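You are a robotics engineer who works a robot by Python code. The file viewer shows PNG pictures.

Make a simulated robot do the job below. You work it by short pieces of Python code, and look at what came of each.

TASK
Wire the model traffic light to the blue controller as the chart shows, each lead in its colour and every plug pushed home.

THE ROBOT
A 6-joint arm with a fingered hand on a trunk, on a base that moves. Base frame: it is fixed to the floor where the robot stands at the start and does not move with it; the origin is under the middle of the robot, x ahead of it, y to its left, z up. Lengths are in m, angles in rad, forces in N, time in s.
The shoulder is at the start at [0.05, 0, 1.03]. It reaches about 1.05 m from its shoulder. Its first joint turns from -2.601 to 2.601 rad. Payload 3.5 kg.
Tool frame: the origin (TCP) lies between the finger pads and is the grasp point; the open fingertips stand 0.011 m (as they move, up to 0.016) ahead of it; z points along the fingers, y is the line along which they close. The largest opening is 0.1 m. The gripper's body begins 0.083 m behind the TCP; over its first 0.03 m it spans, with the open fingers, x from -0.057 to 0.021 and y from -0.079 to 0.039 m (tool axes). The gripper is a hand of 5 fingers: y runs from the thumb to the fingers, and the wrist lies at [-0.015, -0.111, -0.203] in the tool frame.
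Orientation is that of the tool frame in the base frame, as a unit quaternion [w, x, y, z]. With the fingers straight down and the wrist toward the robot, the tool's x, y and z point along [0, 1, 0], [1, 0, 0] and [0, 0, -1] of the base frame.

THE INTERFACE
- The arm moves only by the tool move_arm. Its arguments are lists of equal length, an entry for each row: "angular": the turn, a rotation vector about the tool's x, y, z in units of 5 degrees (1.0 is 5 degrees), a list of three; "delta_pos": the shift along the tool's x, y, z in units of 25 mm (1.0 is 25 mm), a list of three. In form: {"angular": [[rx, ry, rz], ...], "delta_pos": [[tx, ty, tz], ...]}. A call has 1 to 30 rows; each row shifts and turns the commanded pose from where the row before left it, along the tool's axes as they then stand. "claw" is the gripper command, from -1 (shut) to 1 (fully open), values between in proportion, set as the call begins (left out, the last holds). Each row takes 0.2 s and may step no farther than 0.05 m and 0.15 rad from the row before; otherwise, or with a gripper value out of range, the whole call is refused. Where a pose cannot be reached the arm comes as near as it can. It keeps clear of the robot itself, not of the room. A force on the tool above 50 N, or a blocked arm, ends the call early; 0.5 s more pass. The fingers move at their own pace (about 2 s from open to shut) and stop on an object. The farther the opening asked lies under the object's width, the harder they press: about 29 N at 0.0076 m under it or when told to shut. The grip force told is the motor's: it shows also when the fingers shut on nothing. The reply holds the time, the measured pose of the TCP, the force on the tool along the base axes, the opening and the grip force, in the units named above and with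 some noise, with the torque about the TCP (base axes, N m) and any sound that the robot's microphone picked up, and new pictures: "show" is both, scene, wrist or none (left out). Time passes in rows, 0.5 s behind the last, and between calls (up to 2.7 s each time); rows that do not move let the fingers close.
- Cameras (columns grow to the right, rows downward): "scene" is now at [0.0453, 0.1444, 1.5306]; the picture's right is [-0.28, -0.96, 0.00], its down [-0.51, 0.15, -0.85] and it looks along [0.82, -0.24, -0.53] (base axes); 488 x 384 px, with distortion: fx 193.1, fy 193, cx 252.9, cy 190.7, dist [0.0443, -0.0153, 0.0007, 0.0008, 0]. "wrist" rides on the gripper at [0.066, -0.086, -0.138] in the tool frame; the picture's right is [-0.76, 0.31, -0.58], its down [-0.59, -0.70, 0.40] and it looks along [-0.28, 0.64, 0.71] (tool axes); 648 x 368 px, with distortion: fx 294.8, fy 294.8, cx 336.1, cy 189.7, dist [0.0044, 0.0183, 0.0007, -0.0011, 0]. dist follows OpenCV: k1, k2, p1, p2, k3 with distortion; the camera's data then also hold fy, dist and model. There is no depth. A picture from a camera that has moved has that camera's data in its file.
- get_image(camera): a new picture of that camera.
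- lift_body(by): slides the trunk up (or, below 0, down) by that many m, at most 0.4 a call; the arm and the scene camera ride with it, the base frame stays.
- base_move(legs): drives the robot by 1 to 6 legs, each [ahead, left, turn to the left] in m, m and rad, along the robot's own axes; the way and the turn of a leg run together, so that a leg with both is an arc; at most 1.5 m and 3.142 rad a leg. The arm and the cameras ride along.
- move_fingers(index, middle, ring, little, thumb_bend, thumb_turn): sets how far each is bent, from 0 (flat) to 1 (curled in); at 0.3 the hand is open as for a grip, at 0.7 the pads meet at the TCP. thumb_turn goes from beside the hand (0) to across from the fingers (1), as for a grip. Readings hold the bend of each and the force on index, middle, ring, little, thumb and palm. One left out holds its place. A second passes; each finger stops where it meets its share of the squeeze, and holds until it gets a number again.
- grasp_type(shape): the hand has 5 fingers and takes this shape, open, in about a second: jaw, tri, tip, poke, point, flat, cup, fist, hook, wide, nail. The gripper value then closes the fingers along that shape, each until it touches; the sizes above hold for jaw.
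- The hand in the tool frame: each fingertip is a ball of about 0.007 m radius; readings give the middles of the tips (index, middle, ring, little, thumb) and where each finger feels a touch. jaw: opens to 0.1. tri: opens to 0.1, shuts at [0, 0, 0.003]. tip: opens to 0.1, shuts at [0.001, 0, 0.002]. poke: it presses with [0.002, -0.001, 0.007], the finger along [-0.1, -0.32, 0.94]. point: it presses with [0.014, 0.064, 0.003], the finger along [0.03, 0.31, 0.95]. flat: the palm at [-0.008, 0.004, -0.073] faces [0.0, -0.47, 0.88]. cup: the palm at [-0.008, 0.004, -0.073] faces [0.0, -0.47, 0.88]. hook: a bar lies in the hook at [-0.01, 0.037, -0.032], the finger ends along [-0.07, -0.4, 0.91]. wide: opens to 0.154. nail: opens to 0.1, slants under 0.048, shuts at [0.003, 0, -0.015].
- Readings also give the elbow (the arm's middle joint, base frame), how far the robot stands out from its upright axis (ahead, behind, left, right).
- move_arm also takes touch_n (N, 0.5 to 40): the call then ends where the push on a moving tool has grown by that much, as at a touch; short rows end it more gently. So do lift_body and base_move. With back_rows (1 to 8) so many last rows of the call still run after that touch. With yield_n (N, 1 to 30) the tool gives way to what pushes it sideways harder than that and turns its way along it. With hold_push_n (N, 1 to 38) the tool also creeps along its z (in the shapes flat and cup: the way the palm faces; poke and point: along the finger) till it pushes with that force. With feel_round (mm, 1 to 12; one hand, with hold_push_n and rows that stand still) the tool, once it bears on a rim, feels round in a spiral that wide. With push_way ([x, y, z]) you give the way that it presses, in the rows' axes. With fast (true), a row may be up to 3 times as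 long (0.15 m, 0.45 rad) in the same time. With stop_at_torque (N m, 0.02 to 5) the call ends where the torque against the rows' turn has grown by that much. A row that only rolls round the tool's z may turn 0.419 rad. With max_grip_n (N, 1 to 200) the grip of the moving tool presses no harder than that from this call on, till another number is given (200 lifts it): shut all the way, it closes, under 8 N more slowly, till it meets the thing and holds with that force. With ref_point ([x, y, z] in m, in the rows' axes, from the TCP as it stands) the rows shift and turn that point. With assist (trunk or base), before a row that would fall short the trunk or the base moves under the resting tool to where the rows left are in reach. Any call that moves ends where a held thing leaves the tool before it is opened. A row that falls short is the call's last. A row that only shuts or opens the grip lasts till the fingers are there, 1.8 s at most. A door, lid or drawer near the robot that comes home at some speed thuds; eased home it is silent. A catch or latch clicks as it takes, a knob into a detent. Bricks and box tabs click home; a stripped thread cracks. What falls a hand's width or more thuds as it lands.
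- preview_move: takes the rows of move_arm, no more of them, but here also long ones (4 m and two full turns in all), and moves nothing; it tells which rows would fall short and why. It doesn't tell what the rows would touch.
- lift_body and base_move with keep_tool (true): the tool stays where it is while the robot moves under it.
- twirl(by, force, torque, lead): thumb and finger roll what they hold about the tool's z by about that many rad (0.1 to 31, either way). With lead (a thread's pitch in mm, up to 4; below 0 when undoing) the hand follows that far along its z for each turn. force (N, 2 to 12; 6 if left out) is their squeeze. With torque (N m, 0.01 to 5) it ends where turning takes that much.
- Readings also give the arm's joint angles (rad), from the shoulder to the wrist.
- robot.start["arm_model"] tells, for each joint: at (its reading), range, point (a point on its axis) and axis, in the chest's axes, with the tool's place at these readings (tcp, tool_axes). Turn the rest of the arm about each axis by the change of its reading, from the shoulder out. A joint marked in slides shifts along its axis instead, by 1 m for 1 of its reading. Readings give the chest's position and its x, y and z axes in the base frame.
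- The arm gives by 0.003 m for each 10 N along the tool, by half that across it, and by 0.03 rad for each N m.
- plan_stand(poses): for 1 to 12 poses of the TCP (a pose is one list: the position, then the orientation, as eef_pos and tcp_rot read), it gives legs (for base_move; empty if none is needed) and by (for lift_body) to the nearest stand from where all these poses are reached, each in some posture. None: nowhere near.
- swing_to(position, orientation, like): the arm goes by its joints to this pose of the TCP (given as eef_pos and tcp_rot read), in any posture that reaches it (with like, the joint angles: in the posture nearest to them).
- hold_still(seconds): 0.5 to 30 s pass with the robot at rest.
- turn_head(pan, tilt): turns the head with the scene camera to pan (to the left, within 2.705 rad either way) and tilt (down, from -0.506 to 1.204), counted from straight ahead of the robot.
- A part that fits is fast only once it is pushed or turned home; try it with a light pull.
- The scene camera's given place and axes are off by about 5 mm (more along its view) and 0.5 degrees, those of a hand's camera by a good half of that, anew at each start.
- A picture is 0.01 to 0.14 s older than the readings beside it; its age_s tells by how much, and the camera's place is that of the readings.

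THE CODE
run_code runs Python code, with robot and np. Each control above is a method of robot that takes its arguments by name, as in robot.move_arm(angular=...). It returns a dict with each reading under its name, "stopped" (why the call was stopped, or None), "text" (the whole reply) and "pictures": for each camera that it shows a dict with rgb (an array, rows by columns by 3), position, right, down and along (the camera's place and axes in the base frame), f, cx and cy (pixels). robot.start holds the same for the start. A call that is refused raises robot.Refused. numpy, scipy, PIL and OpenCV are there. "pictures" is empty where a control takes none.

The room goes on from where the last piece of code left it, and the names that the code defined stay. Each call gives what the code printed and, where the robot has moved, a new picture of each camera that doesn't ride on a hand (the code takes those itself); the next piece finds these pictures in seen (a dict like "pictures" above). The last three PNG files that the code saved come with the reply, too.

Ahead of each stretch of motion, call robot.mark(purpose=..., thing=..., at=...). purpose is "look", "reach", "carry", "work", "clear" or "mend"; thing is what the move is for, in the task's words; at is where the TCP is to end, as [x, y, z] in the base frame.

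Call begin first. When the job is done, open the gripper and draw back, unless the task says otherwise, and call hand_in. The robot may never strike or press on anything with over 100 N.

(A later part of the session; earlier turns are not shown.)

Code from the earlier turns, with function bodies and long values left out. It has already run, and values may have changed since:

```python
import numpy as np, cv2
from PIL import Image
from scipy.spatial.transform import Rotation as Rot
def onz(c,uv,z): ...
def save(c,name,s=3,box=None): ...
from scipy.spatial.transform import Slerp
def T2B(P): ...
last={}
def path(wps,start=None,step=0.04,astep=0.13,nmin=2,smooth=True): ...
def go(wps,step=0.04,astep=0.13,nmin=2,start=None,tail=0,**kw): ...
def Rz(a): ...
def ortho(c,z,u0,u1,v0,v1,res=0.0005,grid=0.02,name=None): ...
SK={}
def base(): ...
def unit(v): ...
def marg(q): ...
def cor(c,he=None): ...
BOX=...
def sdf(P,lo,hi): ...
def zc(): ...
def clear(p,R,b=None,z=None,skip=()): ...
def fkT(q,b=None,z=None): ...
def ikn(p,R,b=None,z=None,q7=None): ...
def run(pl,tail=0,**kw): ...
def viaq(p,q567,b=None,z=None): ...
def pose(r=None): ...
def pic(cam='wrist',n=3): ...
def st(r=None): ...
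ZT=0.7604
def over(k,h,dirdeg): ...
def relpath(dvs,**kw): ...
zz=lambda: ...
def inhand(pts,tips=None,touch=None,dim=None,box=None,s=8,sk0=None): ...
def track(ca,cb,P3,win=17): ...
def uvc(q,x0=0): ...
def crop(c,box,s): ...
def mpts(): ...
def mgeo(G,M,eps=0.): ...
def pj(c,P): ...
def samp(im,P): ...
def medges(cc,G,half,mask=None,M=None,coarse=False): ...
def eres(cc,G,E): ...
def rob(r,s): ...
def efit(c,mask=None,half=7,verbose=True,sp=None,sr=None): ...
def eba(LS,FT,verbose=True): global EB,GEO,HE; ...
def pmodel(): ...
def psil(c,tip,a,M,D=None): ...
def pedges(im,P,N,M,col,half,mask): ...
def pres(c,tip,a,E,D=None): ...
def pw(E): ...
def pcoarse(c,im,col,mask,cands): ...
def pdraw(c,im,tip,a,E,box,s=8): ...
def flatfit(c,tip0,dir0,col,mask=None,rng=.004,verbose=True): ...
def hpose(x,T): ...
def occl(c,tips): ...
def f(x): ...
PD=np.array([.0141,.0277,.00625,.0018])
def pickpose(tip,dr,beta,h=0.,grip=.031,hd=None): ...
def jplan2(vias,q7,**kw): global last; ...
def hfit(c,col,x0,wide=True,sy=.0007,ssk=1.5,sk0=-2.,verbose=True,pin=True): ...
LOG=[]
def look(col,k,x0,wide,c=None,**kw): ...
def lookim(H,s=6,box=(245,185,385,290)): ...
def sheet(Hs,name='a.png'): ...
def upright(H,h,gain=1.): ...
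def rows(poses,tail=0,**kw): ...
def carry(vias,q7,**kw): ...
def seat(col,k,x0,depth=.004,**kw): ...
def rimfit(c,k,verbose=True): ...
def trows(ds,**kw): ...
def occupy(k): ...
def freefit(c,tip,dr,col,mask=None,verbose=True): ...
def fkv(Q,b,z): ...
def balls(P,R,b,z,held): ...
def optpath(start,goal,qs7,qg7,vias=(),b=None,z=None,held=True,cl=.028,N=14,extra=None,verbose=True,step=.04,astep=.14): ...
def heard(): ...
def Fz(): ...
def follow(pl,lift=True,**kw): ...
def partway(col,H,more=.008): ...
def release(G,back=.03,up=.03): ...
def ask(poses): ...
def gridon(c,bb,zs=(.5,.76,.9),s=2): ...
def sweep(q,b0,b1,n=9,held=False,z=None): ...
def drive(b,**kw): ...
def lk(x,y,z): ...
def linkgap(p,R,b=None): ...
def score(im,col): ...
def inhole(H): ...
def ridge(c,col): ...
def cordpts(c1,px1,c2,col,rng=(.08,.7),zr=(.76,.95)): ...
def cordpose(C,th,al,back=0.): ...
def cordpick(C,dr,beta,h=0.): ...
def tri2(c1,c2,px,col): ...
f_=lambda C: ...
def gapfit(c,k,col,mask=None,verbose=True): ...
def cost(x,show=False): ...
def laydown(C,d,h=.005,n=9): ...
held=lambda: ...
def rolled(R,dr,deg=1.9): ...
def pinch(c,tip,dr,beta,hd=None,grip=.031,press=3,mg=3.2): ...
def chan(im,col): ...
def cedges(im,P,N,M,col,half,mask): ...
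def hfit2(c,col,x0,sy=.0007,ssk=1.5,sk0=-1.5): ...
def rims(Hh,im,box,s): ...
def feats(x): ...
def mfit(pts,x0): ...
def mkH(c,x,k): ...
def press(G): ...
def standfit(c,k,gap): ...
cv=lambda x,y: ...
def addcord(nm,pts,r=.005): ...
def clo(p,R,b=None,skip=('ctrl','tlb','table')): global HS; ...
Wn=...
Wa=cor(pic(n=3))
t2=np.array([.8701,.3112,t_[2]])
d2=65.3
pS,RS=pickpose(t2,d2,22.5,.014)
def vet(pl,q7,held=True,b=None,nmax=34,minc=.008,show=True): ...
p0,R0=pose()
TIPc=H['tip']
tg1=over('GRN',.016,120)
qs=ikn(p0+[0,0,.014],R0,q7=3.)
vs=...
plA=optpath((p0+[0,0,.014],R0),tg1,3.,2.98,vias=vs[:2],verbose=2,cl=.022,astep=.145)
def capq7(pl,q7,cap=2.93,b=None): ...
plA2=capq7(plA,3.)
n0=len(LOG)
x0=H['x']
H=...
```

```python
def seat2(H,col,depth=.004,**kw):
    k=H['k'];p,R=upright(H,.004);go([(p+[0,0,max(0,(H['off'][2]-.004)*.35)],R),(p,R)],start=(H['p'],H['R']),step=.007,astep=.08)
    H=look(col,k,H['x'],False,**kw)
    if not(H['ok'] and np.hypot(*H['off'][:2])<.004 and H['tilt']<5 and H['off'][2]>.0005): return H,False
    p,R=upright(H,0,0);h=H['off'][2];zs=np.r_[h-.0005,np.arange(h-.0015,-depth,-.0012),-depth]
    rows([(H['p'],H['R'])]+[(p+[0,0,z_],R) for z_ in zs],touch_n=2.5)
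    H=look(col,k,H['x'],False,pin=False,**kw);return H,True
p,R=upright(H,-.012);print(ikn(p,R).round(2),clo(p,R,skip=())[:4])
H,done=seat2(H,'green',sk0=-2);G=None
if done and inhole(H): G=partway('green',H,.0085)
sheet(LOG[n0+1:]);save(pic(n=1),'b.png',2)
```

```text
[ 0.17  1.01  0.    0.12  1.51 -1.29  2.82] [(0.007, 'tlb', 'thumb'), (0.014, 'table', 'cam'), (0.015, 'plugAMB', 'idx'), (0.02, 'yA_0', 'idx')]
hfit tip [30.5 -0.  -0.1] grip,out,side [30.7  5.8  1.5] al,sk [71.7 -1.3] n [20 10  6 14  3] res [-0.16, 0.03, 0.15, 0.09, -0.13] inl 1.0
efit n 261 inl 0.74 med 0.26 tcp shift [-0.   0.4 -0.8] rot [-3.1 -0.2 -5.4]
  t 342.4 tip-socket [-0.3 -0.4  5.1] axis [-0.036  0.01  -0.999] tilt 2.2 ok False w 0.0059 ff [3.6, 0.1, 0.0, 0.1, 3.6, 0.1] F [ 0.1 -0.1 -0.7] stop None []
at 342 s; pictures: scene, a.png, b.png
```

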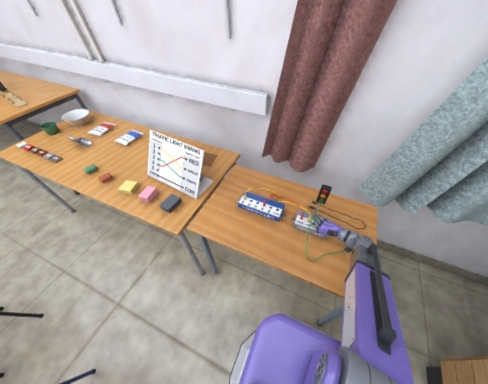

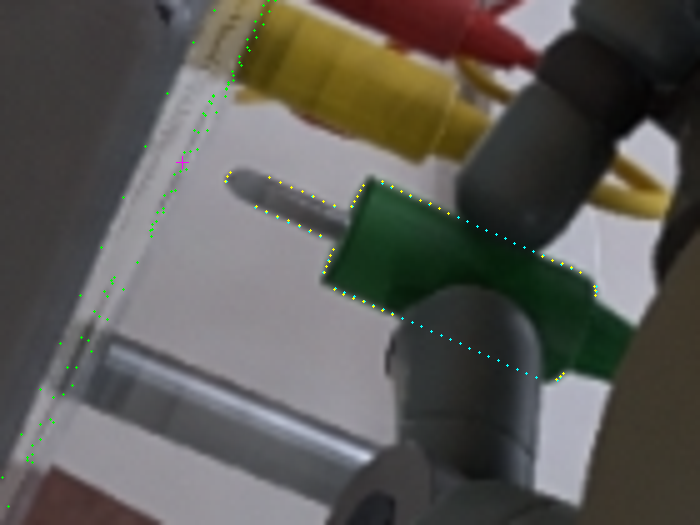

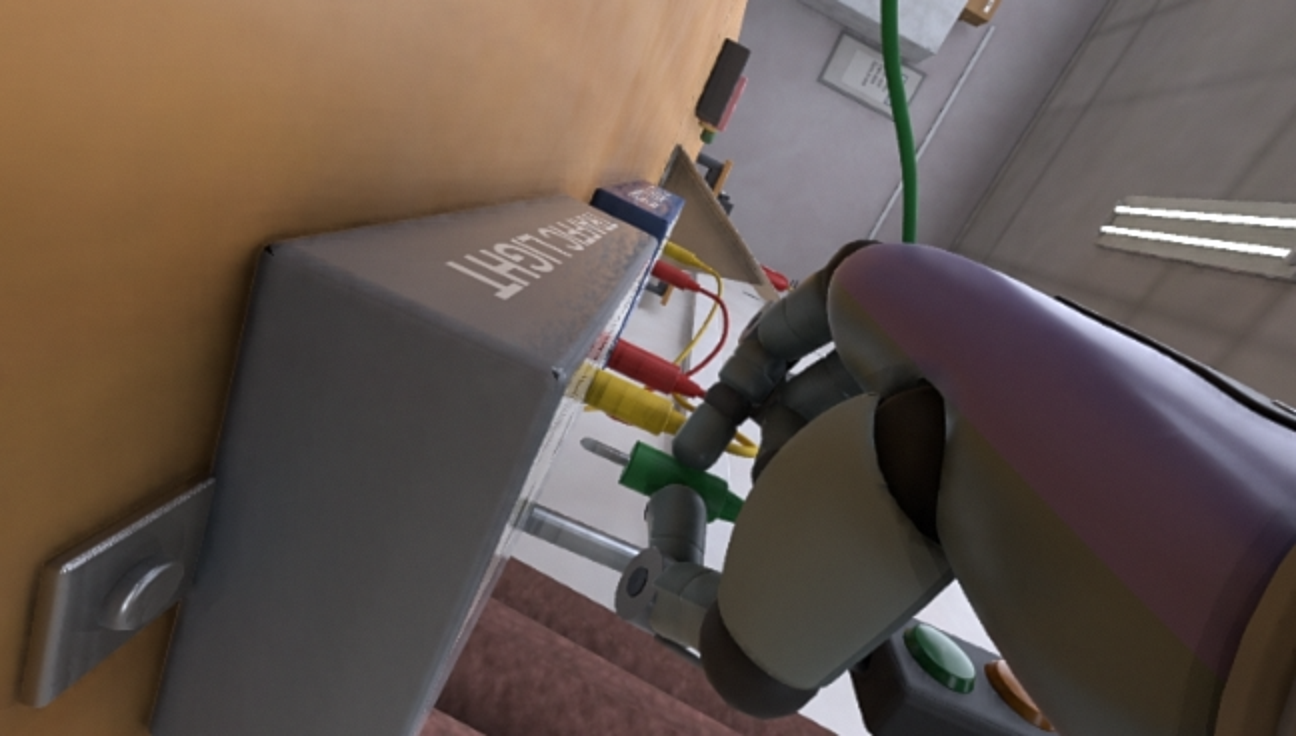

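```python
p,R=upright(H,0,0);h=H['off'][2];depth=.0045;zs=np.r_[h-.0005,np.arange(h-.0017,-depth,-.0012),-depth];x_=H['x']
rows([(H['p'],H['R'])]+[(p+[0,0,z_],R) for z_ in zs],touch_n=2.5)
H=look('green','GRN',x_,False,pin=False,sk0=-1.5);G=None
if not last['stopped'] and abs(H['x'][0]-x_[0])<.0012 and H['off'][2]<-.002 and H['tilt']<5:
    H['off'][2]=np.clip(H['off'][2],-.005,-.0038);G=partway('green',H,.008)
sheet(LOG[n0+2:]);save(pic(n=1),'b.png',2)
```

```text
hfit tip [29.7  0.7  0.8] grip,out,side [30.6  6.   2. ] al,sk [70.  -0.1] n [20 10  6  0  0] res [-0.12, 0.01, 0.13, None, None] inl 1.0
efit n 124 inl 0.56 med 0.45 tcp shift [ 0.5 -1.8 -2.4] rot [-12.5 -11.1   1.5]
  t 344.5 tip-socket [-0.5 -2.6 -4.4] axis [-0.059  0.015 -0.998] tilt 3.5 ok False w 0.0059 ff [3.9, 0.1, 0.1, 0.0, 3.7, 0.0] F [ 0.9 -0.3  2.4] stop None []
stop None t 345.8 p [0.6391 0.2855 0.8242] rd [ 0.8 -0.5 -2.5] F [-0.5 -0.6  3.7] w 0.0048 gf 7.2 ff [7.9, 0.0, 0.0, 0.0, 6.3, 0.0] q [0.164, 1.012, 0.0, 0.122, 1.508, -1.288, 2.829]
hfit tip [37.   0.8 -2.4] grip,out,side [36.   0.9  1.4] al,sk [72.5 -1.3] n [44 10  6  0  0] res [-0.01, 0.04, 0.07, None, None] inl 1.0
  gap 5.8 dz 0.3 xy [-1.5  0.7] axis [-0.029 -0.001 -1.   ]
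at 347 s; pictures: scene, a.png, b.png
```

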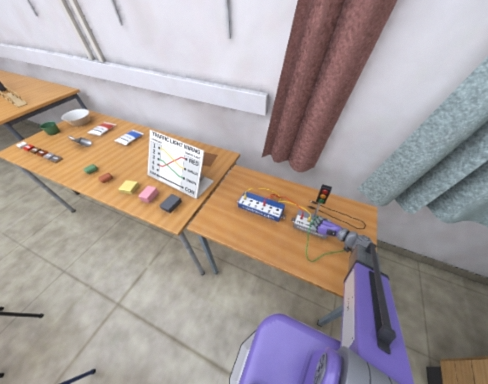

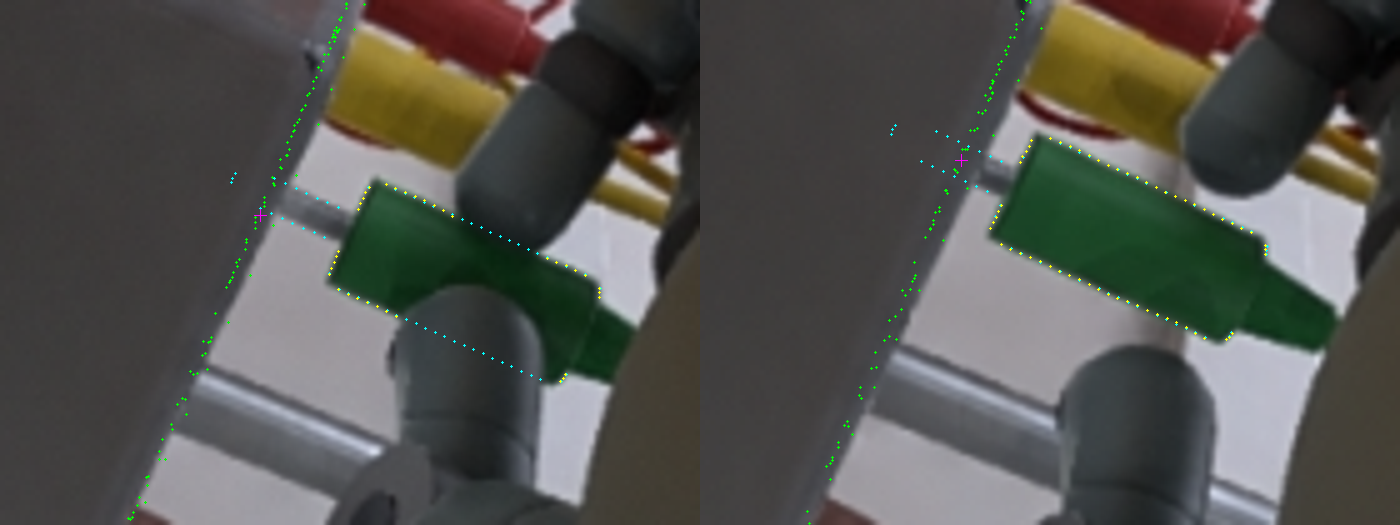

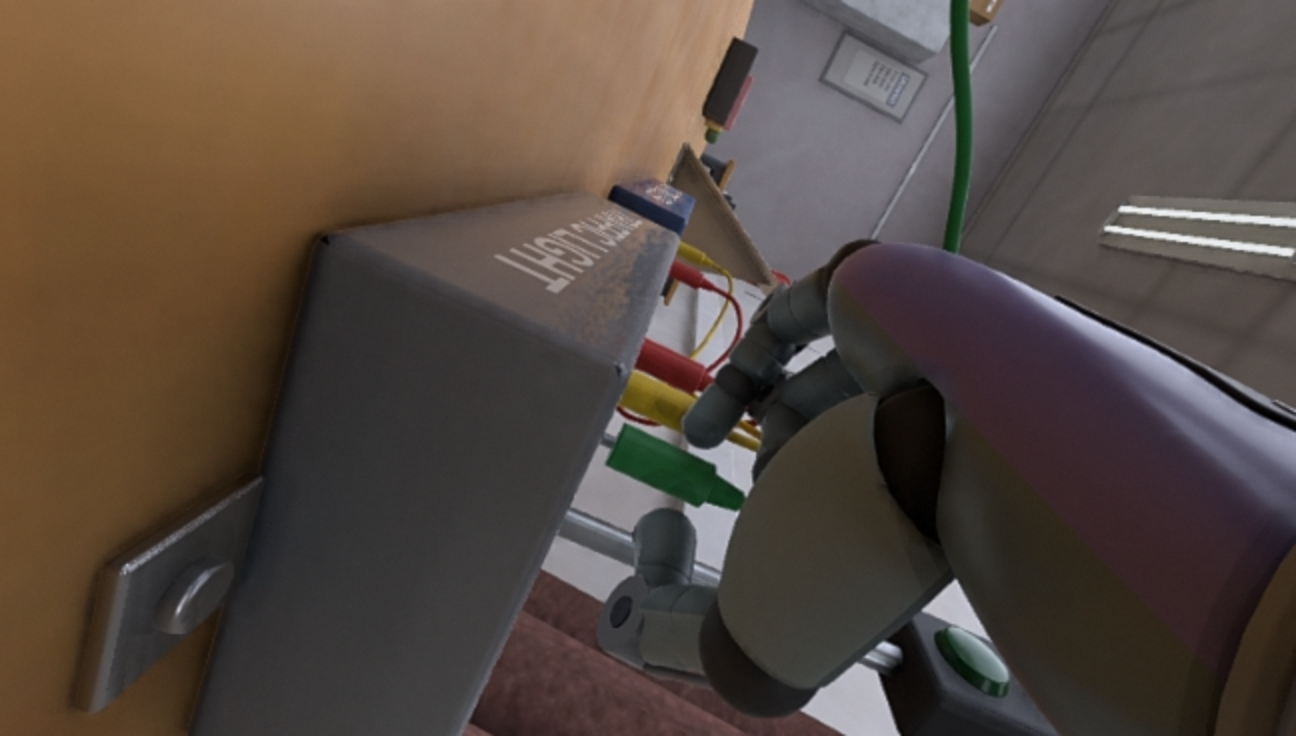

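```python
G['gap']=.0057;print(press(G))
ims=[crop(dict(rgb=np.clip(G[k_]['rgb']*1.3,0,255).astype(np.uint8)),(270,170,390,290),6) for k_ in('c1','c2') if k_ in G]
Image.fromarray(np.hstack(ims)).save('a.png');Sn=pic('scene',n=4);save(Sn,'b.png',9,(270,180,400,310))
```

```text
stop None t 348.7 p [0.6365 0.2911 0.8321] rd [ 0.5 -1.  -0.8] F [-0.7 -0.4  0.4] w 0.006 gf 18.0 ff [17.6, 0.1, 0.0, 0.1, 16.0, 0.0] q [0.157, 1.03, 0.0, 0.122, 1.508, -1.283, 2.848]
stop None t 350.8 p [0.6367 0.2897 0.8249] rd [ 1.1 -0.6 -1.6] F [-1.4 -1.8 11.3] w 0.0057 gf 18.0 ff [19.9, 0.1, 0.0, 0.1, 16.9, 0.0] q [0.159, 1.018, 0.0, 0.126, 1.51, -1.285, 2.838]
    ['heard: snap']
stop None t 351.8 p [0.6364 0.2921 0.8277] rd [ 0.6 -0.8 -1.6] F [-1.6 -2.3 -3. ] w 0.0051 gf 18.1 ff [17.9, 0.1, 0.0, 0.0, 16.2, 0.1] q [0.159, 1.023, 0.0, 0.124, 1.508, -1.283, 2.84]
True
at 352 s; pictures: scene, a.png, b.png
```

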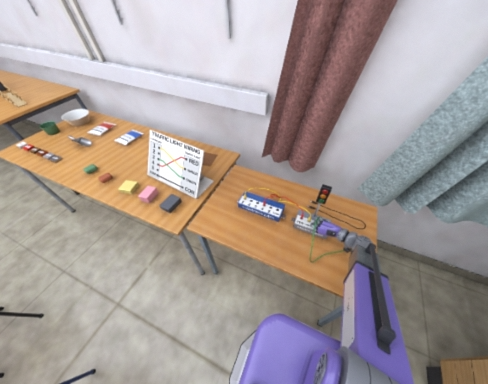

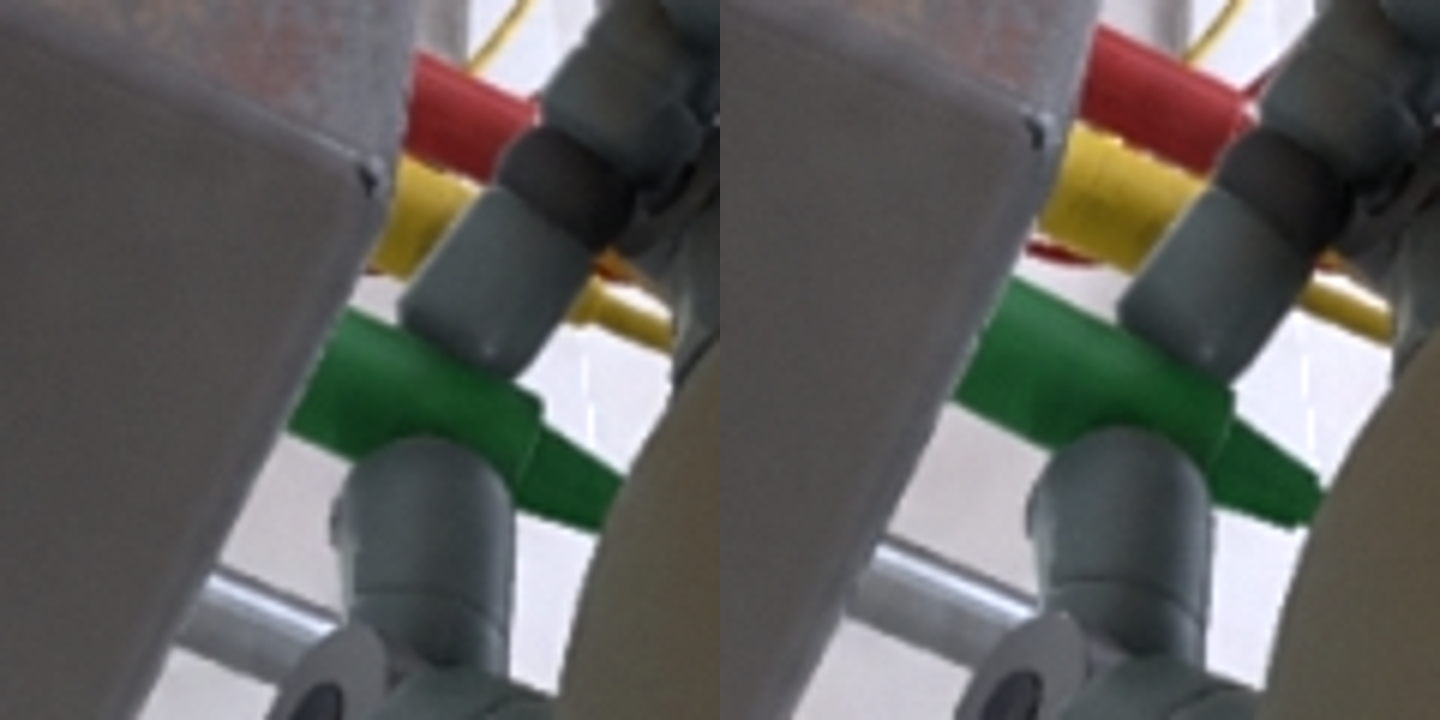

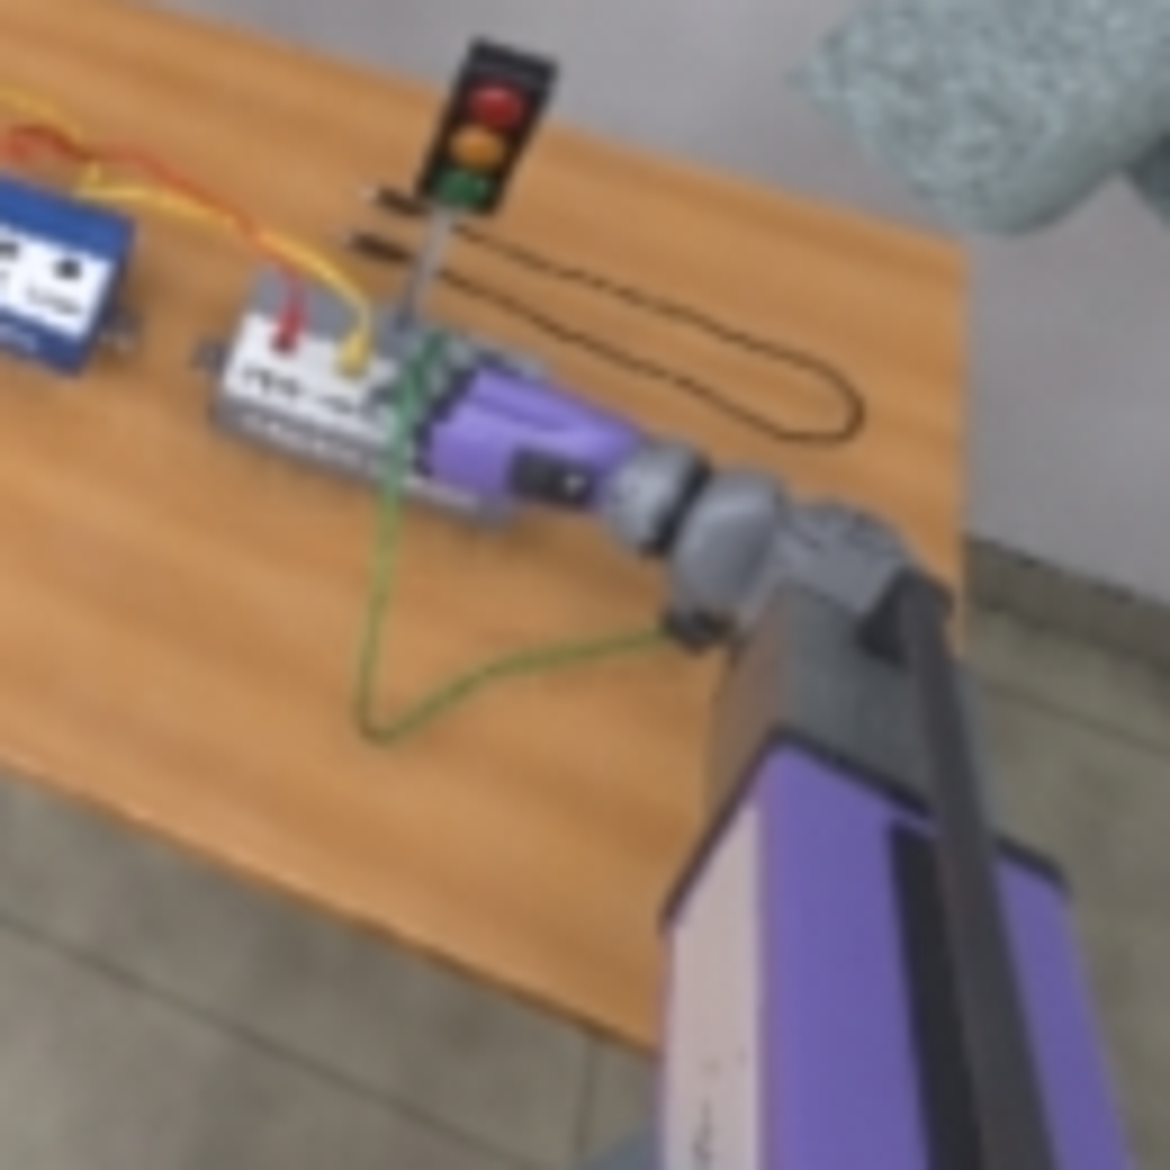

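```python
p,R=pose();o=R@G['ow'];o[2]=0;o=unit(o)
W_=[p,p,p-o*.010+[0,0,.001],p-o*.026+[.003,0,.003],p-o*.034+[.018,0,.012],p-o*.036+[.035,0,.026]]
print([clo(w,R,skip=())[0] for w in W_],[round(marg(ikn(w,R)),2) for w in W_])
robot.mark(purpose='clear',thing='green plug in socket GREEN',at=T2B(W_[-1]).tolist())
r=rows([(w,R) for w in W_],claw=-.55);st();occupy('GRN')
Wn=pic(n=3);save(Wn,'a.png',2);Sn=pic('scene',n=4);save(Sn,'b.png',9,(270,180,400,310))
```

```text
[(0.011, 'plugAMB', 'idx'), (0.011, 'plugAMB', 'idx'), (0.013, 'tlb', 'thumb'), (0.015, 'tlb', 'thumb'), (0.026, 'tlb', 'thumb'), (0.041, 'tlb', 'thumb')] [np.float64(0.16), np.float64(0.16), np.float64(0.16), np.float64(0.17), np.float64(0.17), np.float64(0.15)]
stop None t 354.8 p [0.6899 0.2582 0.8569] rd [ 2.7  1.9 -2.1] F [-0.1  0.5 -0.5] w 0.0232 gf 0.1 ff [0.1, 0.1, 0.1, 0.0, 0.1, 0.0] q [0.274, 1.049, 0.0, 0.093, 1.443, -1.388, 2.857]
at 355 s; pictures: scene, a.png, b.png
```

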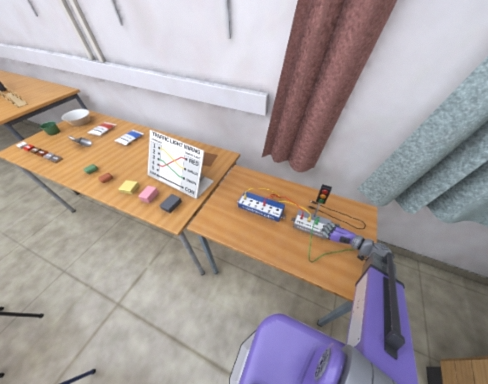

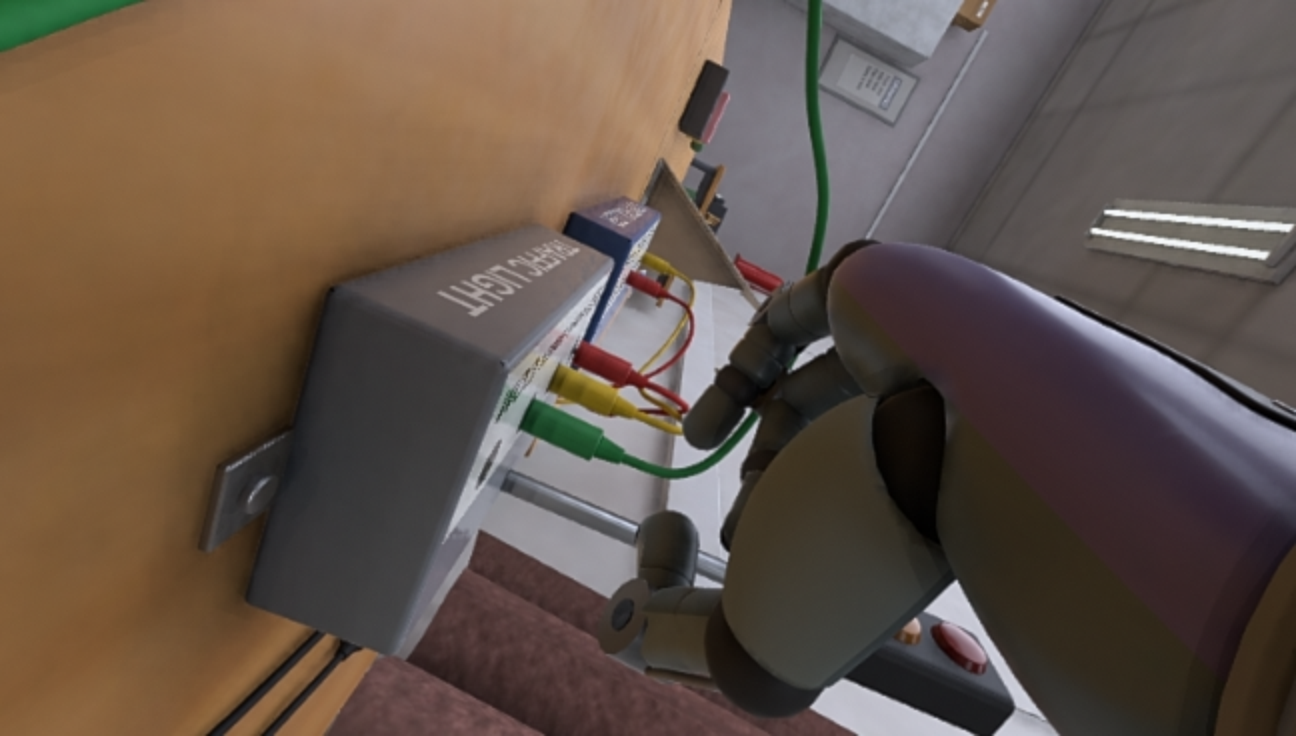

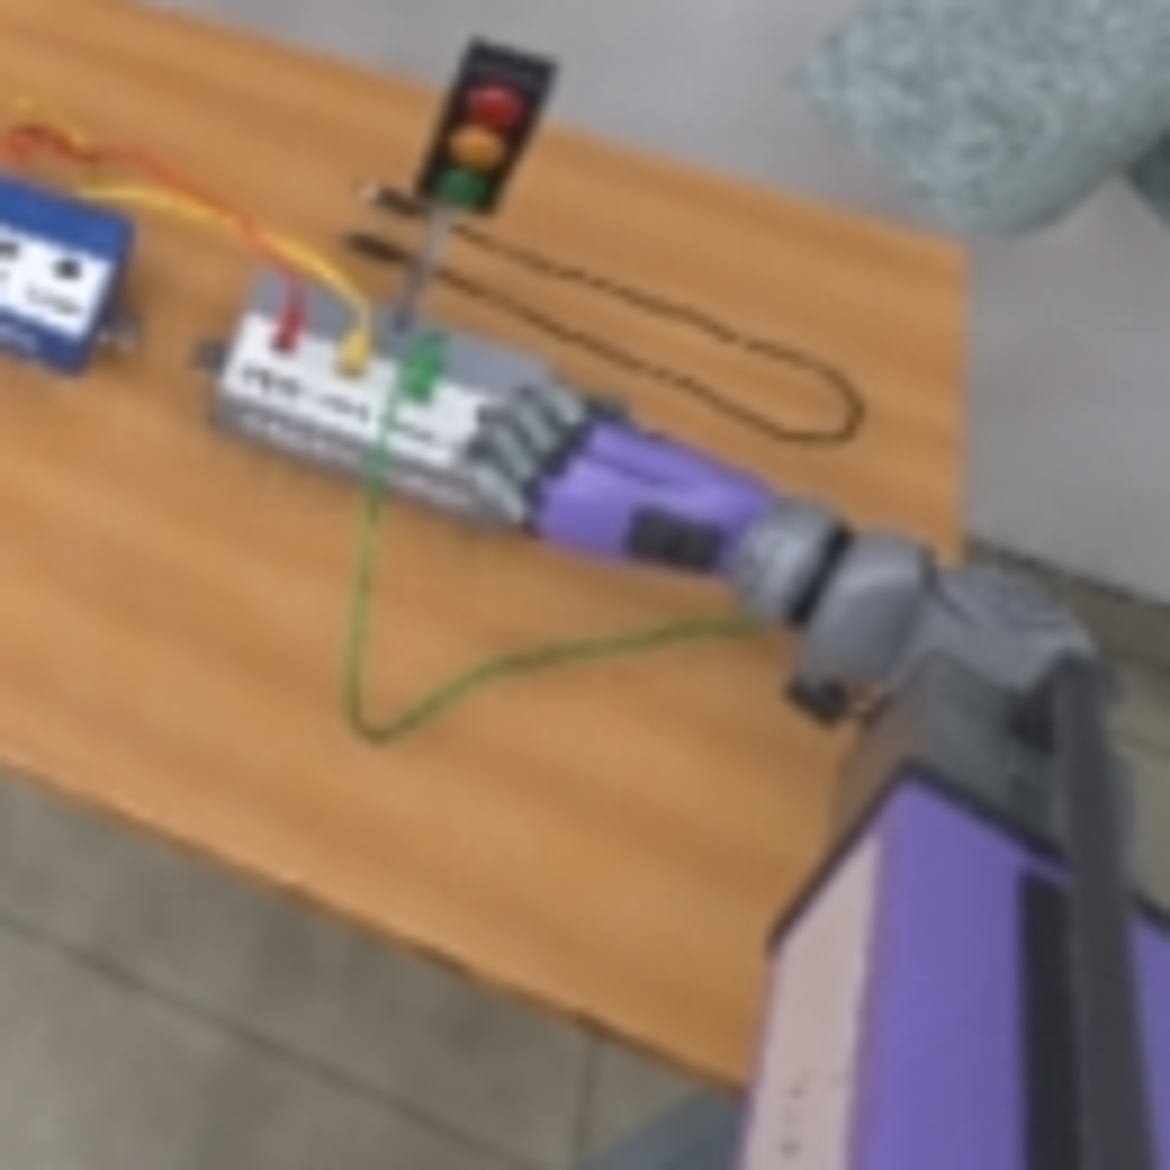

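```python
ortho(Sn,ZT+.003,.5,.96,-.02,.5,res=.0006,grid=.04,name='a.png')
Wq=efit(Wn)
cp=cordpts(Wq,[(318,231),(340,238),(362,226),(407,128),(412,90),(408,50),(407,5)],Sn,'green',zr=(.77,.92))
```

```text
efit n 267 inl 0.84 med 0.15 tcp shift [ 0.2  1.5 -0.2] rot [-3.  -0.5 -3.6]
[318 231] [[0.638, 0.281, 0.85], [0.617, 0.292, 0.853]]
[340 238] [[0.639, 0.279, 0.868]]
[362 226] [[0.636, 0.263, 0.879]]
[407 128] [[0.623, 0.185, 0.876], [0.569, 0.188, 0.888], [0.535, 0.19, 0.895], [0.484, 0.194, 0.907]]
[412  90] [[0.627, 0.161, 0.865], [0.456, 0.153, 0.896]]
[408  50] [[0.631, 0.142, 0.851]]
[407   5] [[0.743, 0.149, 0.833], [0.633, 0.122, 0.838]]
at 355 s; pictures: a.png
```

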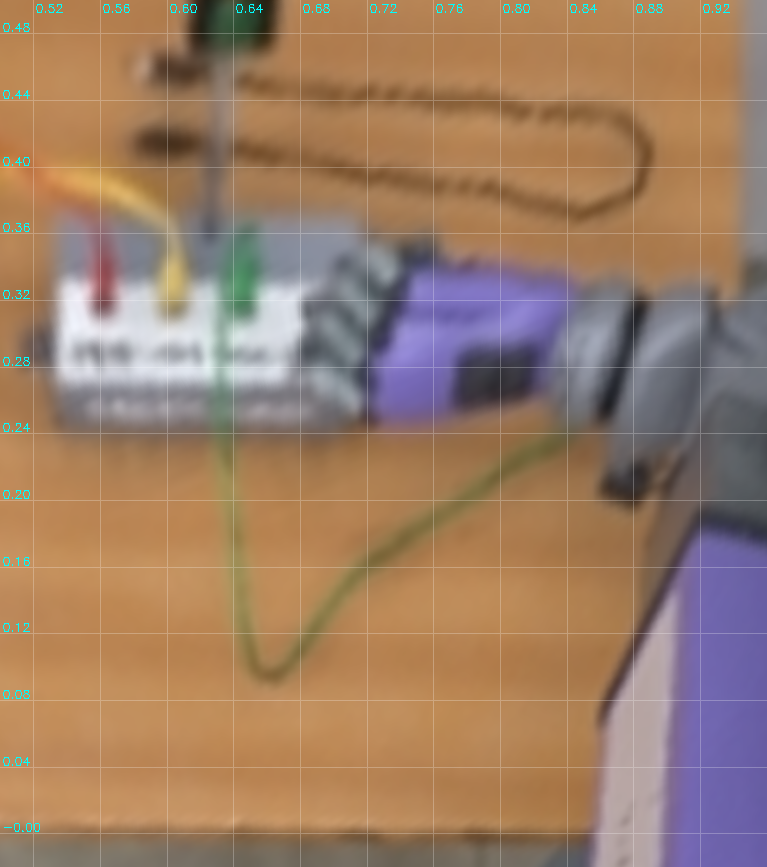

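```python
addcord('gG_',[(.6423,.278,.84),(.64,.277,.868),(.636,.255,.882),(.623,.185,.878),(.63,.135,.85),(.645,.095,.80),(.66,.09,.765)])
tg0=np.array([.905,.282,ZT+PD[2]]);pP,RP=pickpose(tg0,38,23.5,.085);print(ikn(pP,RP).round(2),clear(pP,RP)[:3],clear(*pickpose(tg0,38,23.5,0),skip=('table',))[:3])
pl1=optpath(pose(),(pP,RP),last['joint angles'][6],2.7,held=False,cl=.03,verbose=2);ok=vet(pl1,last['joint angles'][6],False,nmax=22,minc=.02)
```

```text
[-0.01  1.27  0.    0.17 -0.67 -1.63  2.72] [(0.041, 'head', 'wrist'), (0.073, 'pole', 'wrist'), (0.086, 'table', 'thumb')] [(0.041, 'head', 'wrist'), (0.053, 'gG_1', 'wrist'), (0.058, 'gG_0', 'wrist')]
opt rows 18 margin 0.084 clear [('table', 0.05, 0), ('tlb', 0.042, 3), ('head', 0.041, 18), ('plugGRN', 0.046, 0), ('gG_0', 0.044, 0), ('gG_1', 0.036, 0), ('gG_2', 0.024, 0), ('gG_3', 0.031, 0), ('gG_4', 0.056, 0)]
   [0.69  0.258 0.857] [-0.06  0.07 -1.  ] [0.88 0.15 0.92] [ 0.28  1.05  0.09  1.44 -1.39  2.86]
   [0.706 0.258 0.854] [ 0.1   0.06 -0.99] [0.9  0.17 0.95] [ 0.29  1.12  0.1   1.23 -1.43  2.89]
   [0.729 0.257 0.85 ] [ 0.31  0.06 -0.95] [0.9  0.2  0.99] [ 0.28  1.2   0.11  0.97 -1.49  2.91]
   [0.752 0.257 0.847] [ 0.5   0.09 -0.86] [0.9  0.23 1.03] [ 0.26  1.26  0.13  0.72 -1.55  2.92]
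   [0.774 0.257 0.844] [ 0.66  0.15 -0.74] [0.88 0.26 1.05] [ 0.22  1.31  0.14  0.48 -1.59  2.9 ]
   [0.797 0.257 0.842] [ 0.77  0.23 -0.59] [0.85 0.28 1.07] [ 0.17  1.34  0.15  0.24 -1.63  2.87]
   [0.82  0.258 0.841] [ 0.85  0.33 -0.42] [0.82 0.29 1.07] [ 0.11  1.35  0.16 -0.   -1.65  2.83]
   [0.843 0.26  0.84 ] [ 0.86  0.44 -0.25] [0.79 0.3  1.06] [ 0.06  1.34  0.16 -0.24 -1.66  2.79]
   [0.866 0.262 0.839] [ 0.83  0.56 -0.08] [0.76 0.3  1.04] [ 0.02  1.31  0.17 -0.48 -1.65  2.74]
   [0.883 0.264 0.839] [0.77 0.64 0.03] [0.74 0.29 1.02] [-0.01  1.27  0.17 -0.67 -1.63  2.72]
vet True rows 18 margin 0.084 jump 0.14 bad []
at 355 s; pictures: none, as the robot has not moved
```

```python
assert ok;robot.mark(purpose='reach',thing='free plug of the green lead',at=T2B(pP-[0,0,.085]).tolist())
r=follow(pl1,lift=False,claw=-.56);st()
Wn=pic(n=3);save(Wn,'a.png',2)
```

```text
stop None t 359.5 p [0.8828 0.2628 0.8373] rd [1.6 1.1 1.5] F [0.3 0.7 0.6] w 0.0223 gf 0.0 ff [0.0, 0.0, 0.0, 0.0, 0.1, 0.0] q [-0.014, 1.272, 0.0, 0.168, -0.663, -1.627, 2.723]
at 360 s; pictures: scene, a.png
```

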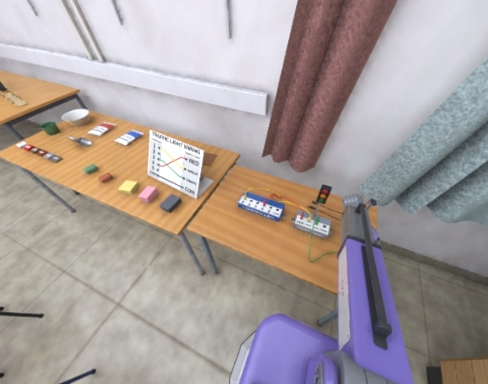

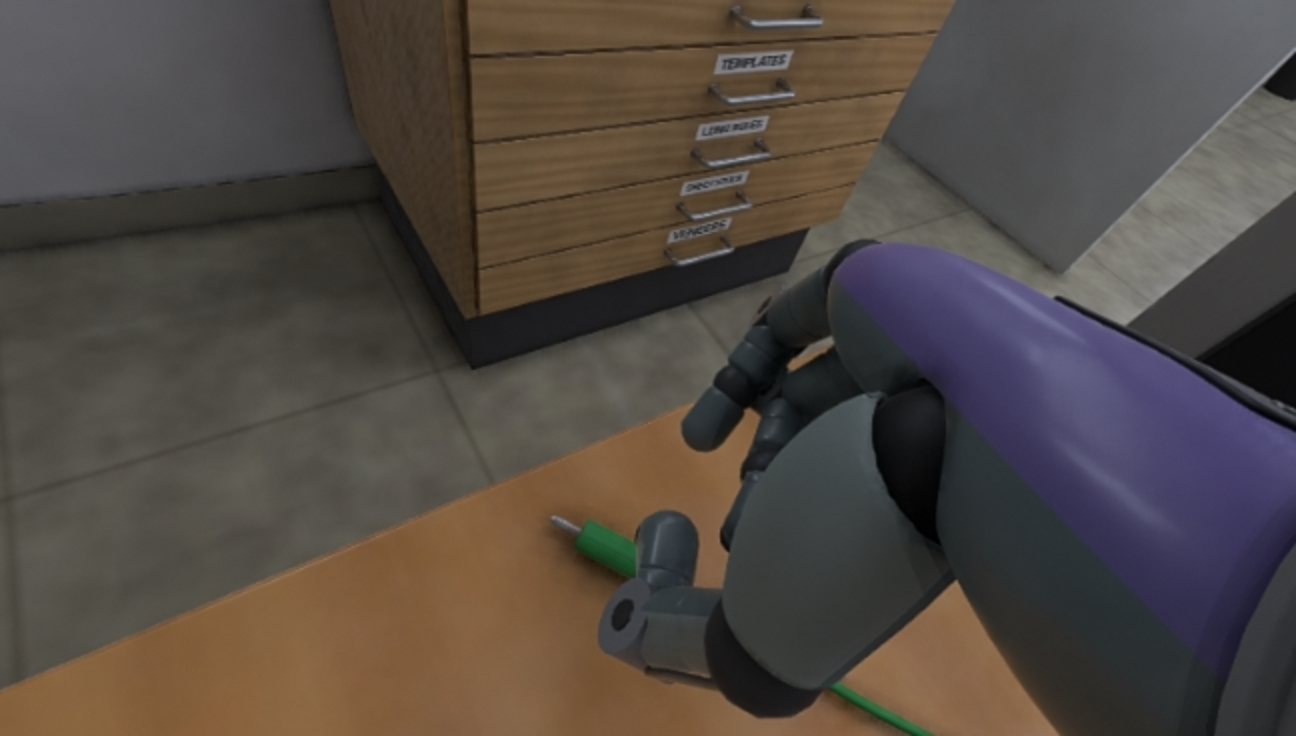

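```python
Wq=cor(Wn);z_=ZT+PD[2];a1=onz(Wq,(275,259),z_);a2=onz(Wq,(316,280),z_);d0=np.degrees(np.arctan2(*(a1-a2)[1::-1]));print(a1,d0)
tA,dA,E=flatfit(Wq,a1,d0,'green',occl(Wq,Wq['tips']),.003)
assert abs(dA-d0)<8 and np.linalg.norm(tA-a1)<.004
pP,RP=pickpose(tA,dA,23.5,.014);print(clear(pP-[0,0,.014],RP,skip=('table',))[:3],ikn(pP,RP).round(2))
pl2=path([(pP+[0,0,.02],RP),(pP,RP)],step=.025,astep=.1);assert vet(pl2,2.7,False,nmax=8)
r=run(pl2);st()
Wa=cor(pic(n=3));t_,d_,E=flatfit(Wa,tA,dA,'green',occl(Wa,Wa['tips']),.004)
Image.fromarray(pdraw(Wa,Wa['rgb'],t_,Rz(d_)@[1.,0,0],E,(245,185,385,290),8)).save('a.png');save(Wa,'b.png',2)
```

```text
[0.9189 0.276  0.7666] 33.28614043956135
flat tip [0.9197 0.2759 0.7666] dir 32.5 n [39 10  0  7  3] mean res [-0.03, -0.05, None, 0.22, 0.56]
[(0.058, 'head', 'wrist'), (0.069, 'gG_1', 'wrist'), (0.073, 'gG_0', 'wrist')] [ 0.01  1.18  0.    0.2  -0.64 -1.6   2.83]
vet True rows 4 margin 0.175 jump 0.04 bad []
stop None t 360.7 p [0.8962 0.2594 0.768 ] rd [ 2.8  2.8 -0.2] F [ 0.4 -0.7  0.1] w 0.0223 gf 0.1 ff [0.1, 0.1, 0.1, 0.0, 0.0, 0.0] q [0.012, 1.178, 0.0, 0.202, -0.641, -1.602, 2.831]
flat tip [0.9191 0.2763 0.7666] dir 34.2 n [27 10  3  9  3] mean res [-0.13, -0.06, -0.43, 0.23, 0.24]
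at 361 s; pictures: scene, a.png, b.png
```

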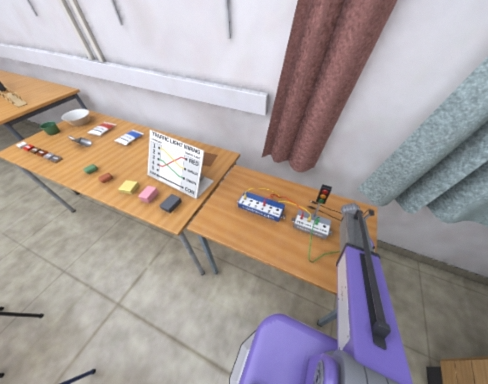

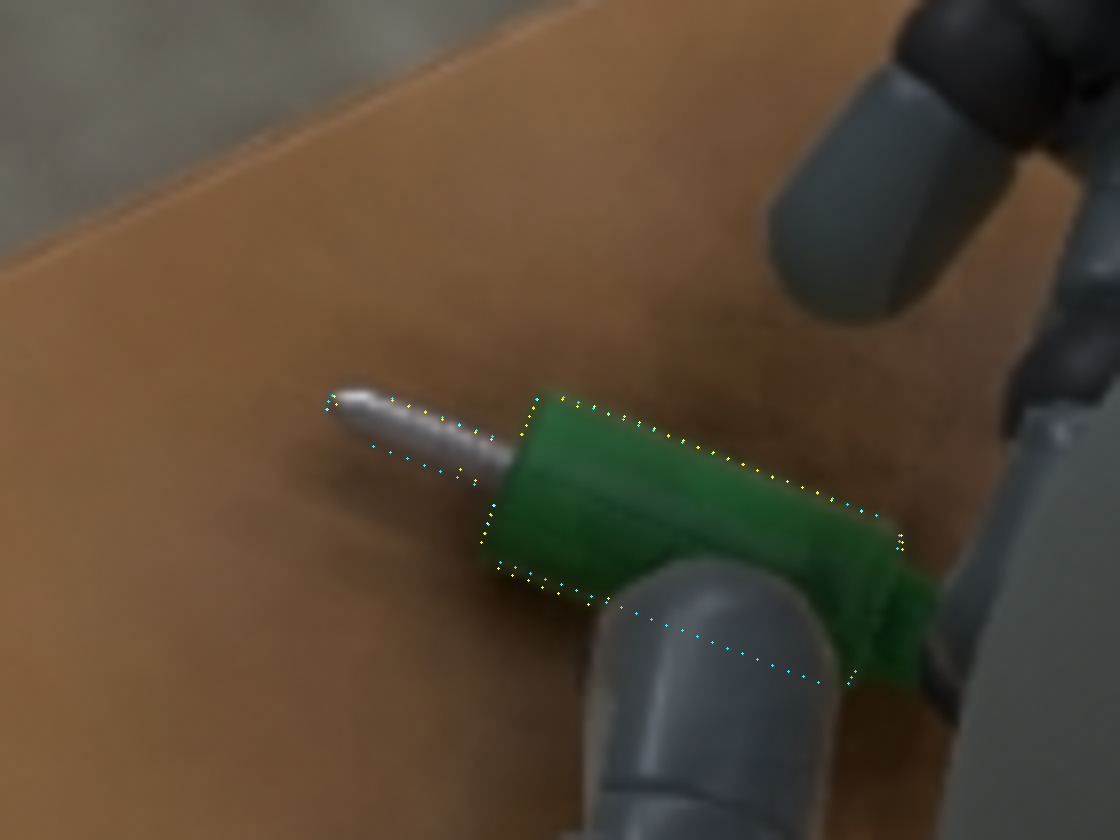

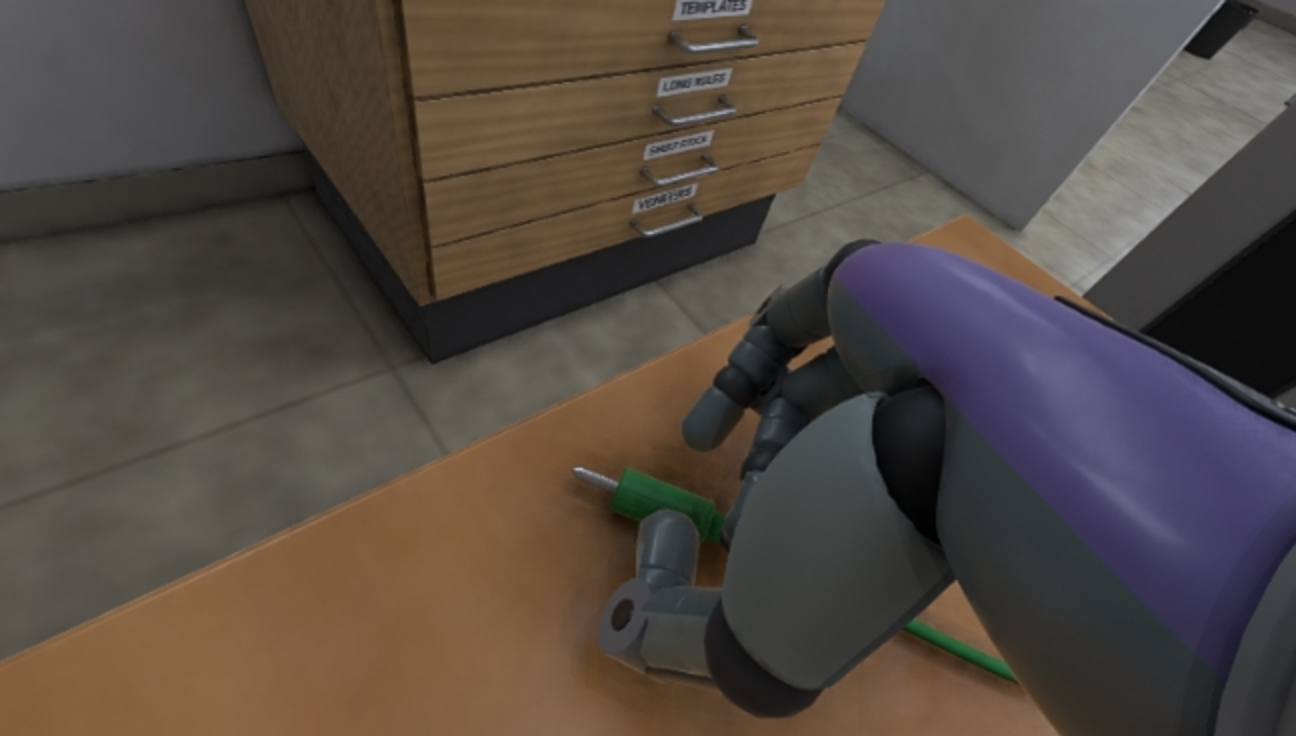

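```python
t2=np.array([.9193,.2762,t_[2]]);d2=33.5
tg1=over('3',.017,54);pS,RS=pickpose(t2,d2,23.5,.014);qs=ikn(pS,RS);qg=ikn(*tg1);print(qs.round(2),qg.round(2))
vs=[viaq(np.array([.76,.22,.915]),(-.85,-1.25,2.2)),viaq(np.array([.56,.22,.93]),(-1.1,-1.05,1.5))]
xt={'over':([.60,.09,.76],[.66,.28,.895])}
plA=optpath((pS,RS),tg1,qs[6],qg[6],vias=vs,verbose=2,cl=.022,extra=xt,astep=.17,step=.048);ok=vet(plA,qs[6],nmax=28,minc=.012)
```

```text
[ 0.01  1.18  0.    0.2  -0.64 -1.59  2.82] [-0.84  1.15  0.    0.19 -1.6  -0.76  0.58]
opt rows 22 margin 0.069 clear [('table', 0.013, 0), ('ctrl', 0.015, 22), ('pole', 0.045, 2), ('head', 0.022, 2), ('plug4', 0.018, 22), ('plug1', 0.023, 22), ('y1_0', 0.012, 22), ('y1_1', -0.007, 22), ('y1_2', 0.015, 22), ('y1_3', 0.034, 22), ('y1_4', 0.052, 22), ('r4_0', 0.016, 22), ('r4_1', 0.022, 22), ('r4_2', 0.046, 22), ('gG_1', 0.05, 2), ('gG_2', 0.035, 9), ('gG_3', 0.039, 9), ('over', 0.021, 8)]
   [0.92  0.278 0.781] [0.81 0.58 0.03] [0.76 0.3  0.95] [ 0.01  1.18  0.2  -0.64 -1.59  2.82]
   [0.885 0.261 0.818] [0.66 0.75 0.06] [0.71 0.25 0.97] [-0.07  1.18  0.15 -0.77 -1.56  2.71]
   [0.829 0.244 0.866] [0.4  0.91 0.06] [0.64 0.19 1.  ] [-0.2   1.19  0.09 -0.93 -1.54  2.56]
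   [0.767 0.231 0.908] [0.12 0.99 0.02] [0.59 0.13 1.02] [-0.34  1.2   0.05 -1.08 -1.52  2.39]
   [0.701 0.223 0.936] [-0.15  0.98 -0.08] [0.54 0.09 1.03] [-0.48  1.21  0.02 -1.21 -1.5   2.21]
   [0.632 0.218 0.943] [-0.37  0.9  -0.23] [0.49 0.05 1.03] [-0.6   1.2   0.01 -1.33 -1.45  2.02]
   [0.564 0.216 0.932] [-0.52  0.76 -0.4 ] [0.45 0.03 1.01] [-0.7   1.17  0.02 -1.44 -1.39  1.84]
   [0.493 0.217 0.912] [-0.57  0.58 -0.58] [0.41 0.01 0.99] [-0.79  1.15  0.05 -1.53 -1.3   1.63]
   [0.423 0.222 0.886] [-0.52  0.4  -0.76] [0.36 0.01 0.97] [-0.85  1.13  0.09 -1.6  -1.2   1.4 ]
   [0.36  0.231 0.859] [-0.38  0.22 -0.9 ] [0.32 0.02 0.95] [-0.89  1.13  0.13 -1.62 -1.08  1.13]
   [0.317 0.25  0.837] [-0.17  0.08 -0.98] [0.3  0.04 0.94] [-0.89  1.14  0.16 -1.62 -0.92  0.83]
   [0.308 0.282 0.822] [-0. -0. -1.] [0.3  0.08 0.94] [-0.84  1.15  0.19 -1.6  -0.76  0.58]
vet True rows 22 margin 0.068 jump 0.16 bad []
at 361 s; pictures: none, as the robot has not moved
```

```python
tg1=over('3',.016,57);qg=ikn(*tg1)
plA=optpath((pS,RS),tg1,qs[6],qg[6],vias=vs,verbose=1,cl=.03,extra=xt,astep=.17,step=.048);assert vet(plA,qs[6],nmax=25,minc=.015)
n0=len(LOG);G=None;H=None
if pinch(Wa,t2,d2,23.5,mg=3.5,press=3):
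    robot.mark(purpose='carry',thing='green plug to socket 3',at=T2B(tg1[0]).tolist())
    follow(plA,fast=True);st()
    if held(): H=look('green','3',[.031,.004,.0008,72,-1],True,sk0=-1)
if H: Image.fromarray(rims(H,np.clip(H['im']*1.5,0,255).astype(np.uint8),(255,190,375,275),12)).save('a.png');save(H['c'],'b.png',2)
else: save(pic(n=1),'b.png',2)
```

```text
opt rows 22 margin 0.075 clear [('table', 0.013, 0), ('ctrl', 0.014, 22), ('pole', 0.058, 2), ('head', 0.031, 3), ('plug4', 0.016, 22), ('plug1', 0.022, 22), ('y1_0', 0.012, 21), ('y1_1', -0.007, 22), ('y1_2', 0.016, 22), ('y1_3', 0.036, 22), ('y1_4', 0.053, 22), ('r4_0', 0.014, 22), ('r4_1', 0.022, 22), ('r4_2', 0.045, 22), ('gG_2', 0.056, 10), ('gG_3', 0.058, 11), ('over', 0.042, 10)]
vet True rows 22 margin 0.074 jump 0.17 bad []
stop None t 361.8 p [0.8972 0.2609 0.7547] rd [ 1.7  0.7 -0.2] F [-0.6  0.2  0.6] w 0.0223 gf 0.1 ff [0.0, 0.0, 0.0, 0.0, 0.8, 0.1] q [0.009, 1.159, 0.0, 0.211, -0.658, -1.599, 2.819]
stop None t 362.2 p [0.897  0.2609 0.7545] rd [ 1.7  0.6 -0.2] F [0.  1.1 1.4] w 0.0223 gf 0.0 ff [0.2, 0.1, 0.0, 0.0, 1.6, 0.1] q [0.009, 1.159, 0.0, 0.211, -0.656, -1.599, 2.819]
stop None t 363.8 p [0.8961 0.2611 0.7534] rd [2.3 1.  0.3] F [0.4 0.9 2.9] w 0.0072 gf 3.3 ff [3.7, 0.0, 0.0, 0.0, 4.7, 0.0] q [0.007, 1.157, 0.0, 0.211, -0.656, -1.597, 2.819]
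stop None t 369.3 p [0.3135 0.2914 0.8522] rd [ 2.5  0.3 -0.5] F [ 0.3  0.9 -0.1] w 0.0072 gf 2.6 ff [2.9, 0.0, 0.1, 0.1, 3.0, 0.0] q [-0.829, 1.145, 0.0, 0.175, -1.635, -0.695, 0.59]
hfit tip [30.9  0.5 -2.4] grip,out,side [29.8  5.7  1.9] al,sk [75.6  0.1] n [22 10  6  6  3] res [-0.13, -0.0, 0.43, -0.72, 0.05] inl 0.72
efit n 149 inl 0.99 med 0.08 tcp shift [-0.3 -0.4 -0.6] rot [-4.6 -7.6  2.6]
  t 369.3 tip-socket [-1.3 -2.  19. ] axis [-0.101 -0.093 -0.99 ] tilt 7.9 ok True w 0.0072 ff [2.9, 0.0, 0.1, 0.1, 3.0, 0.0] F [ 0.3  0.9 -0.1] stop None []
at 370 s; pictures: scene, a.png, b.png
```

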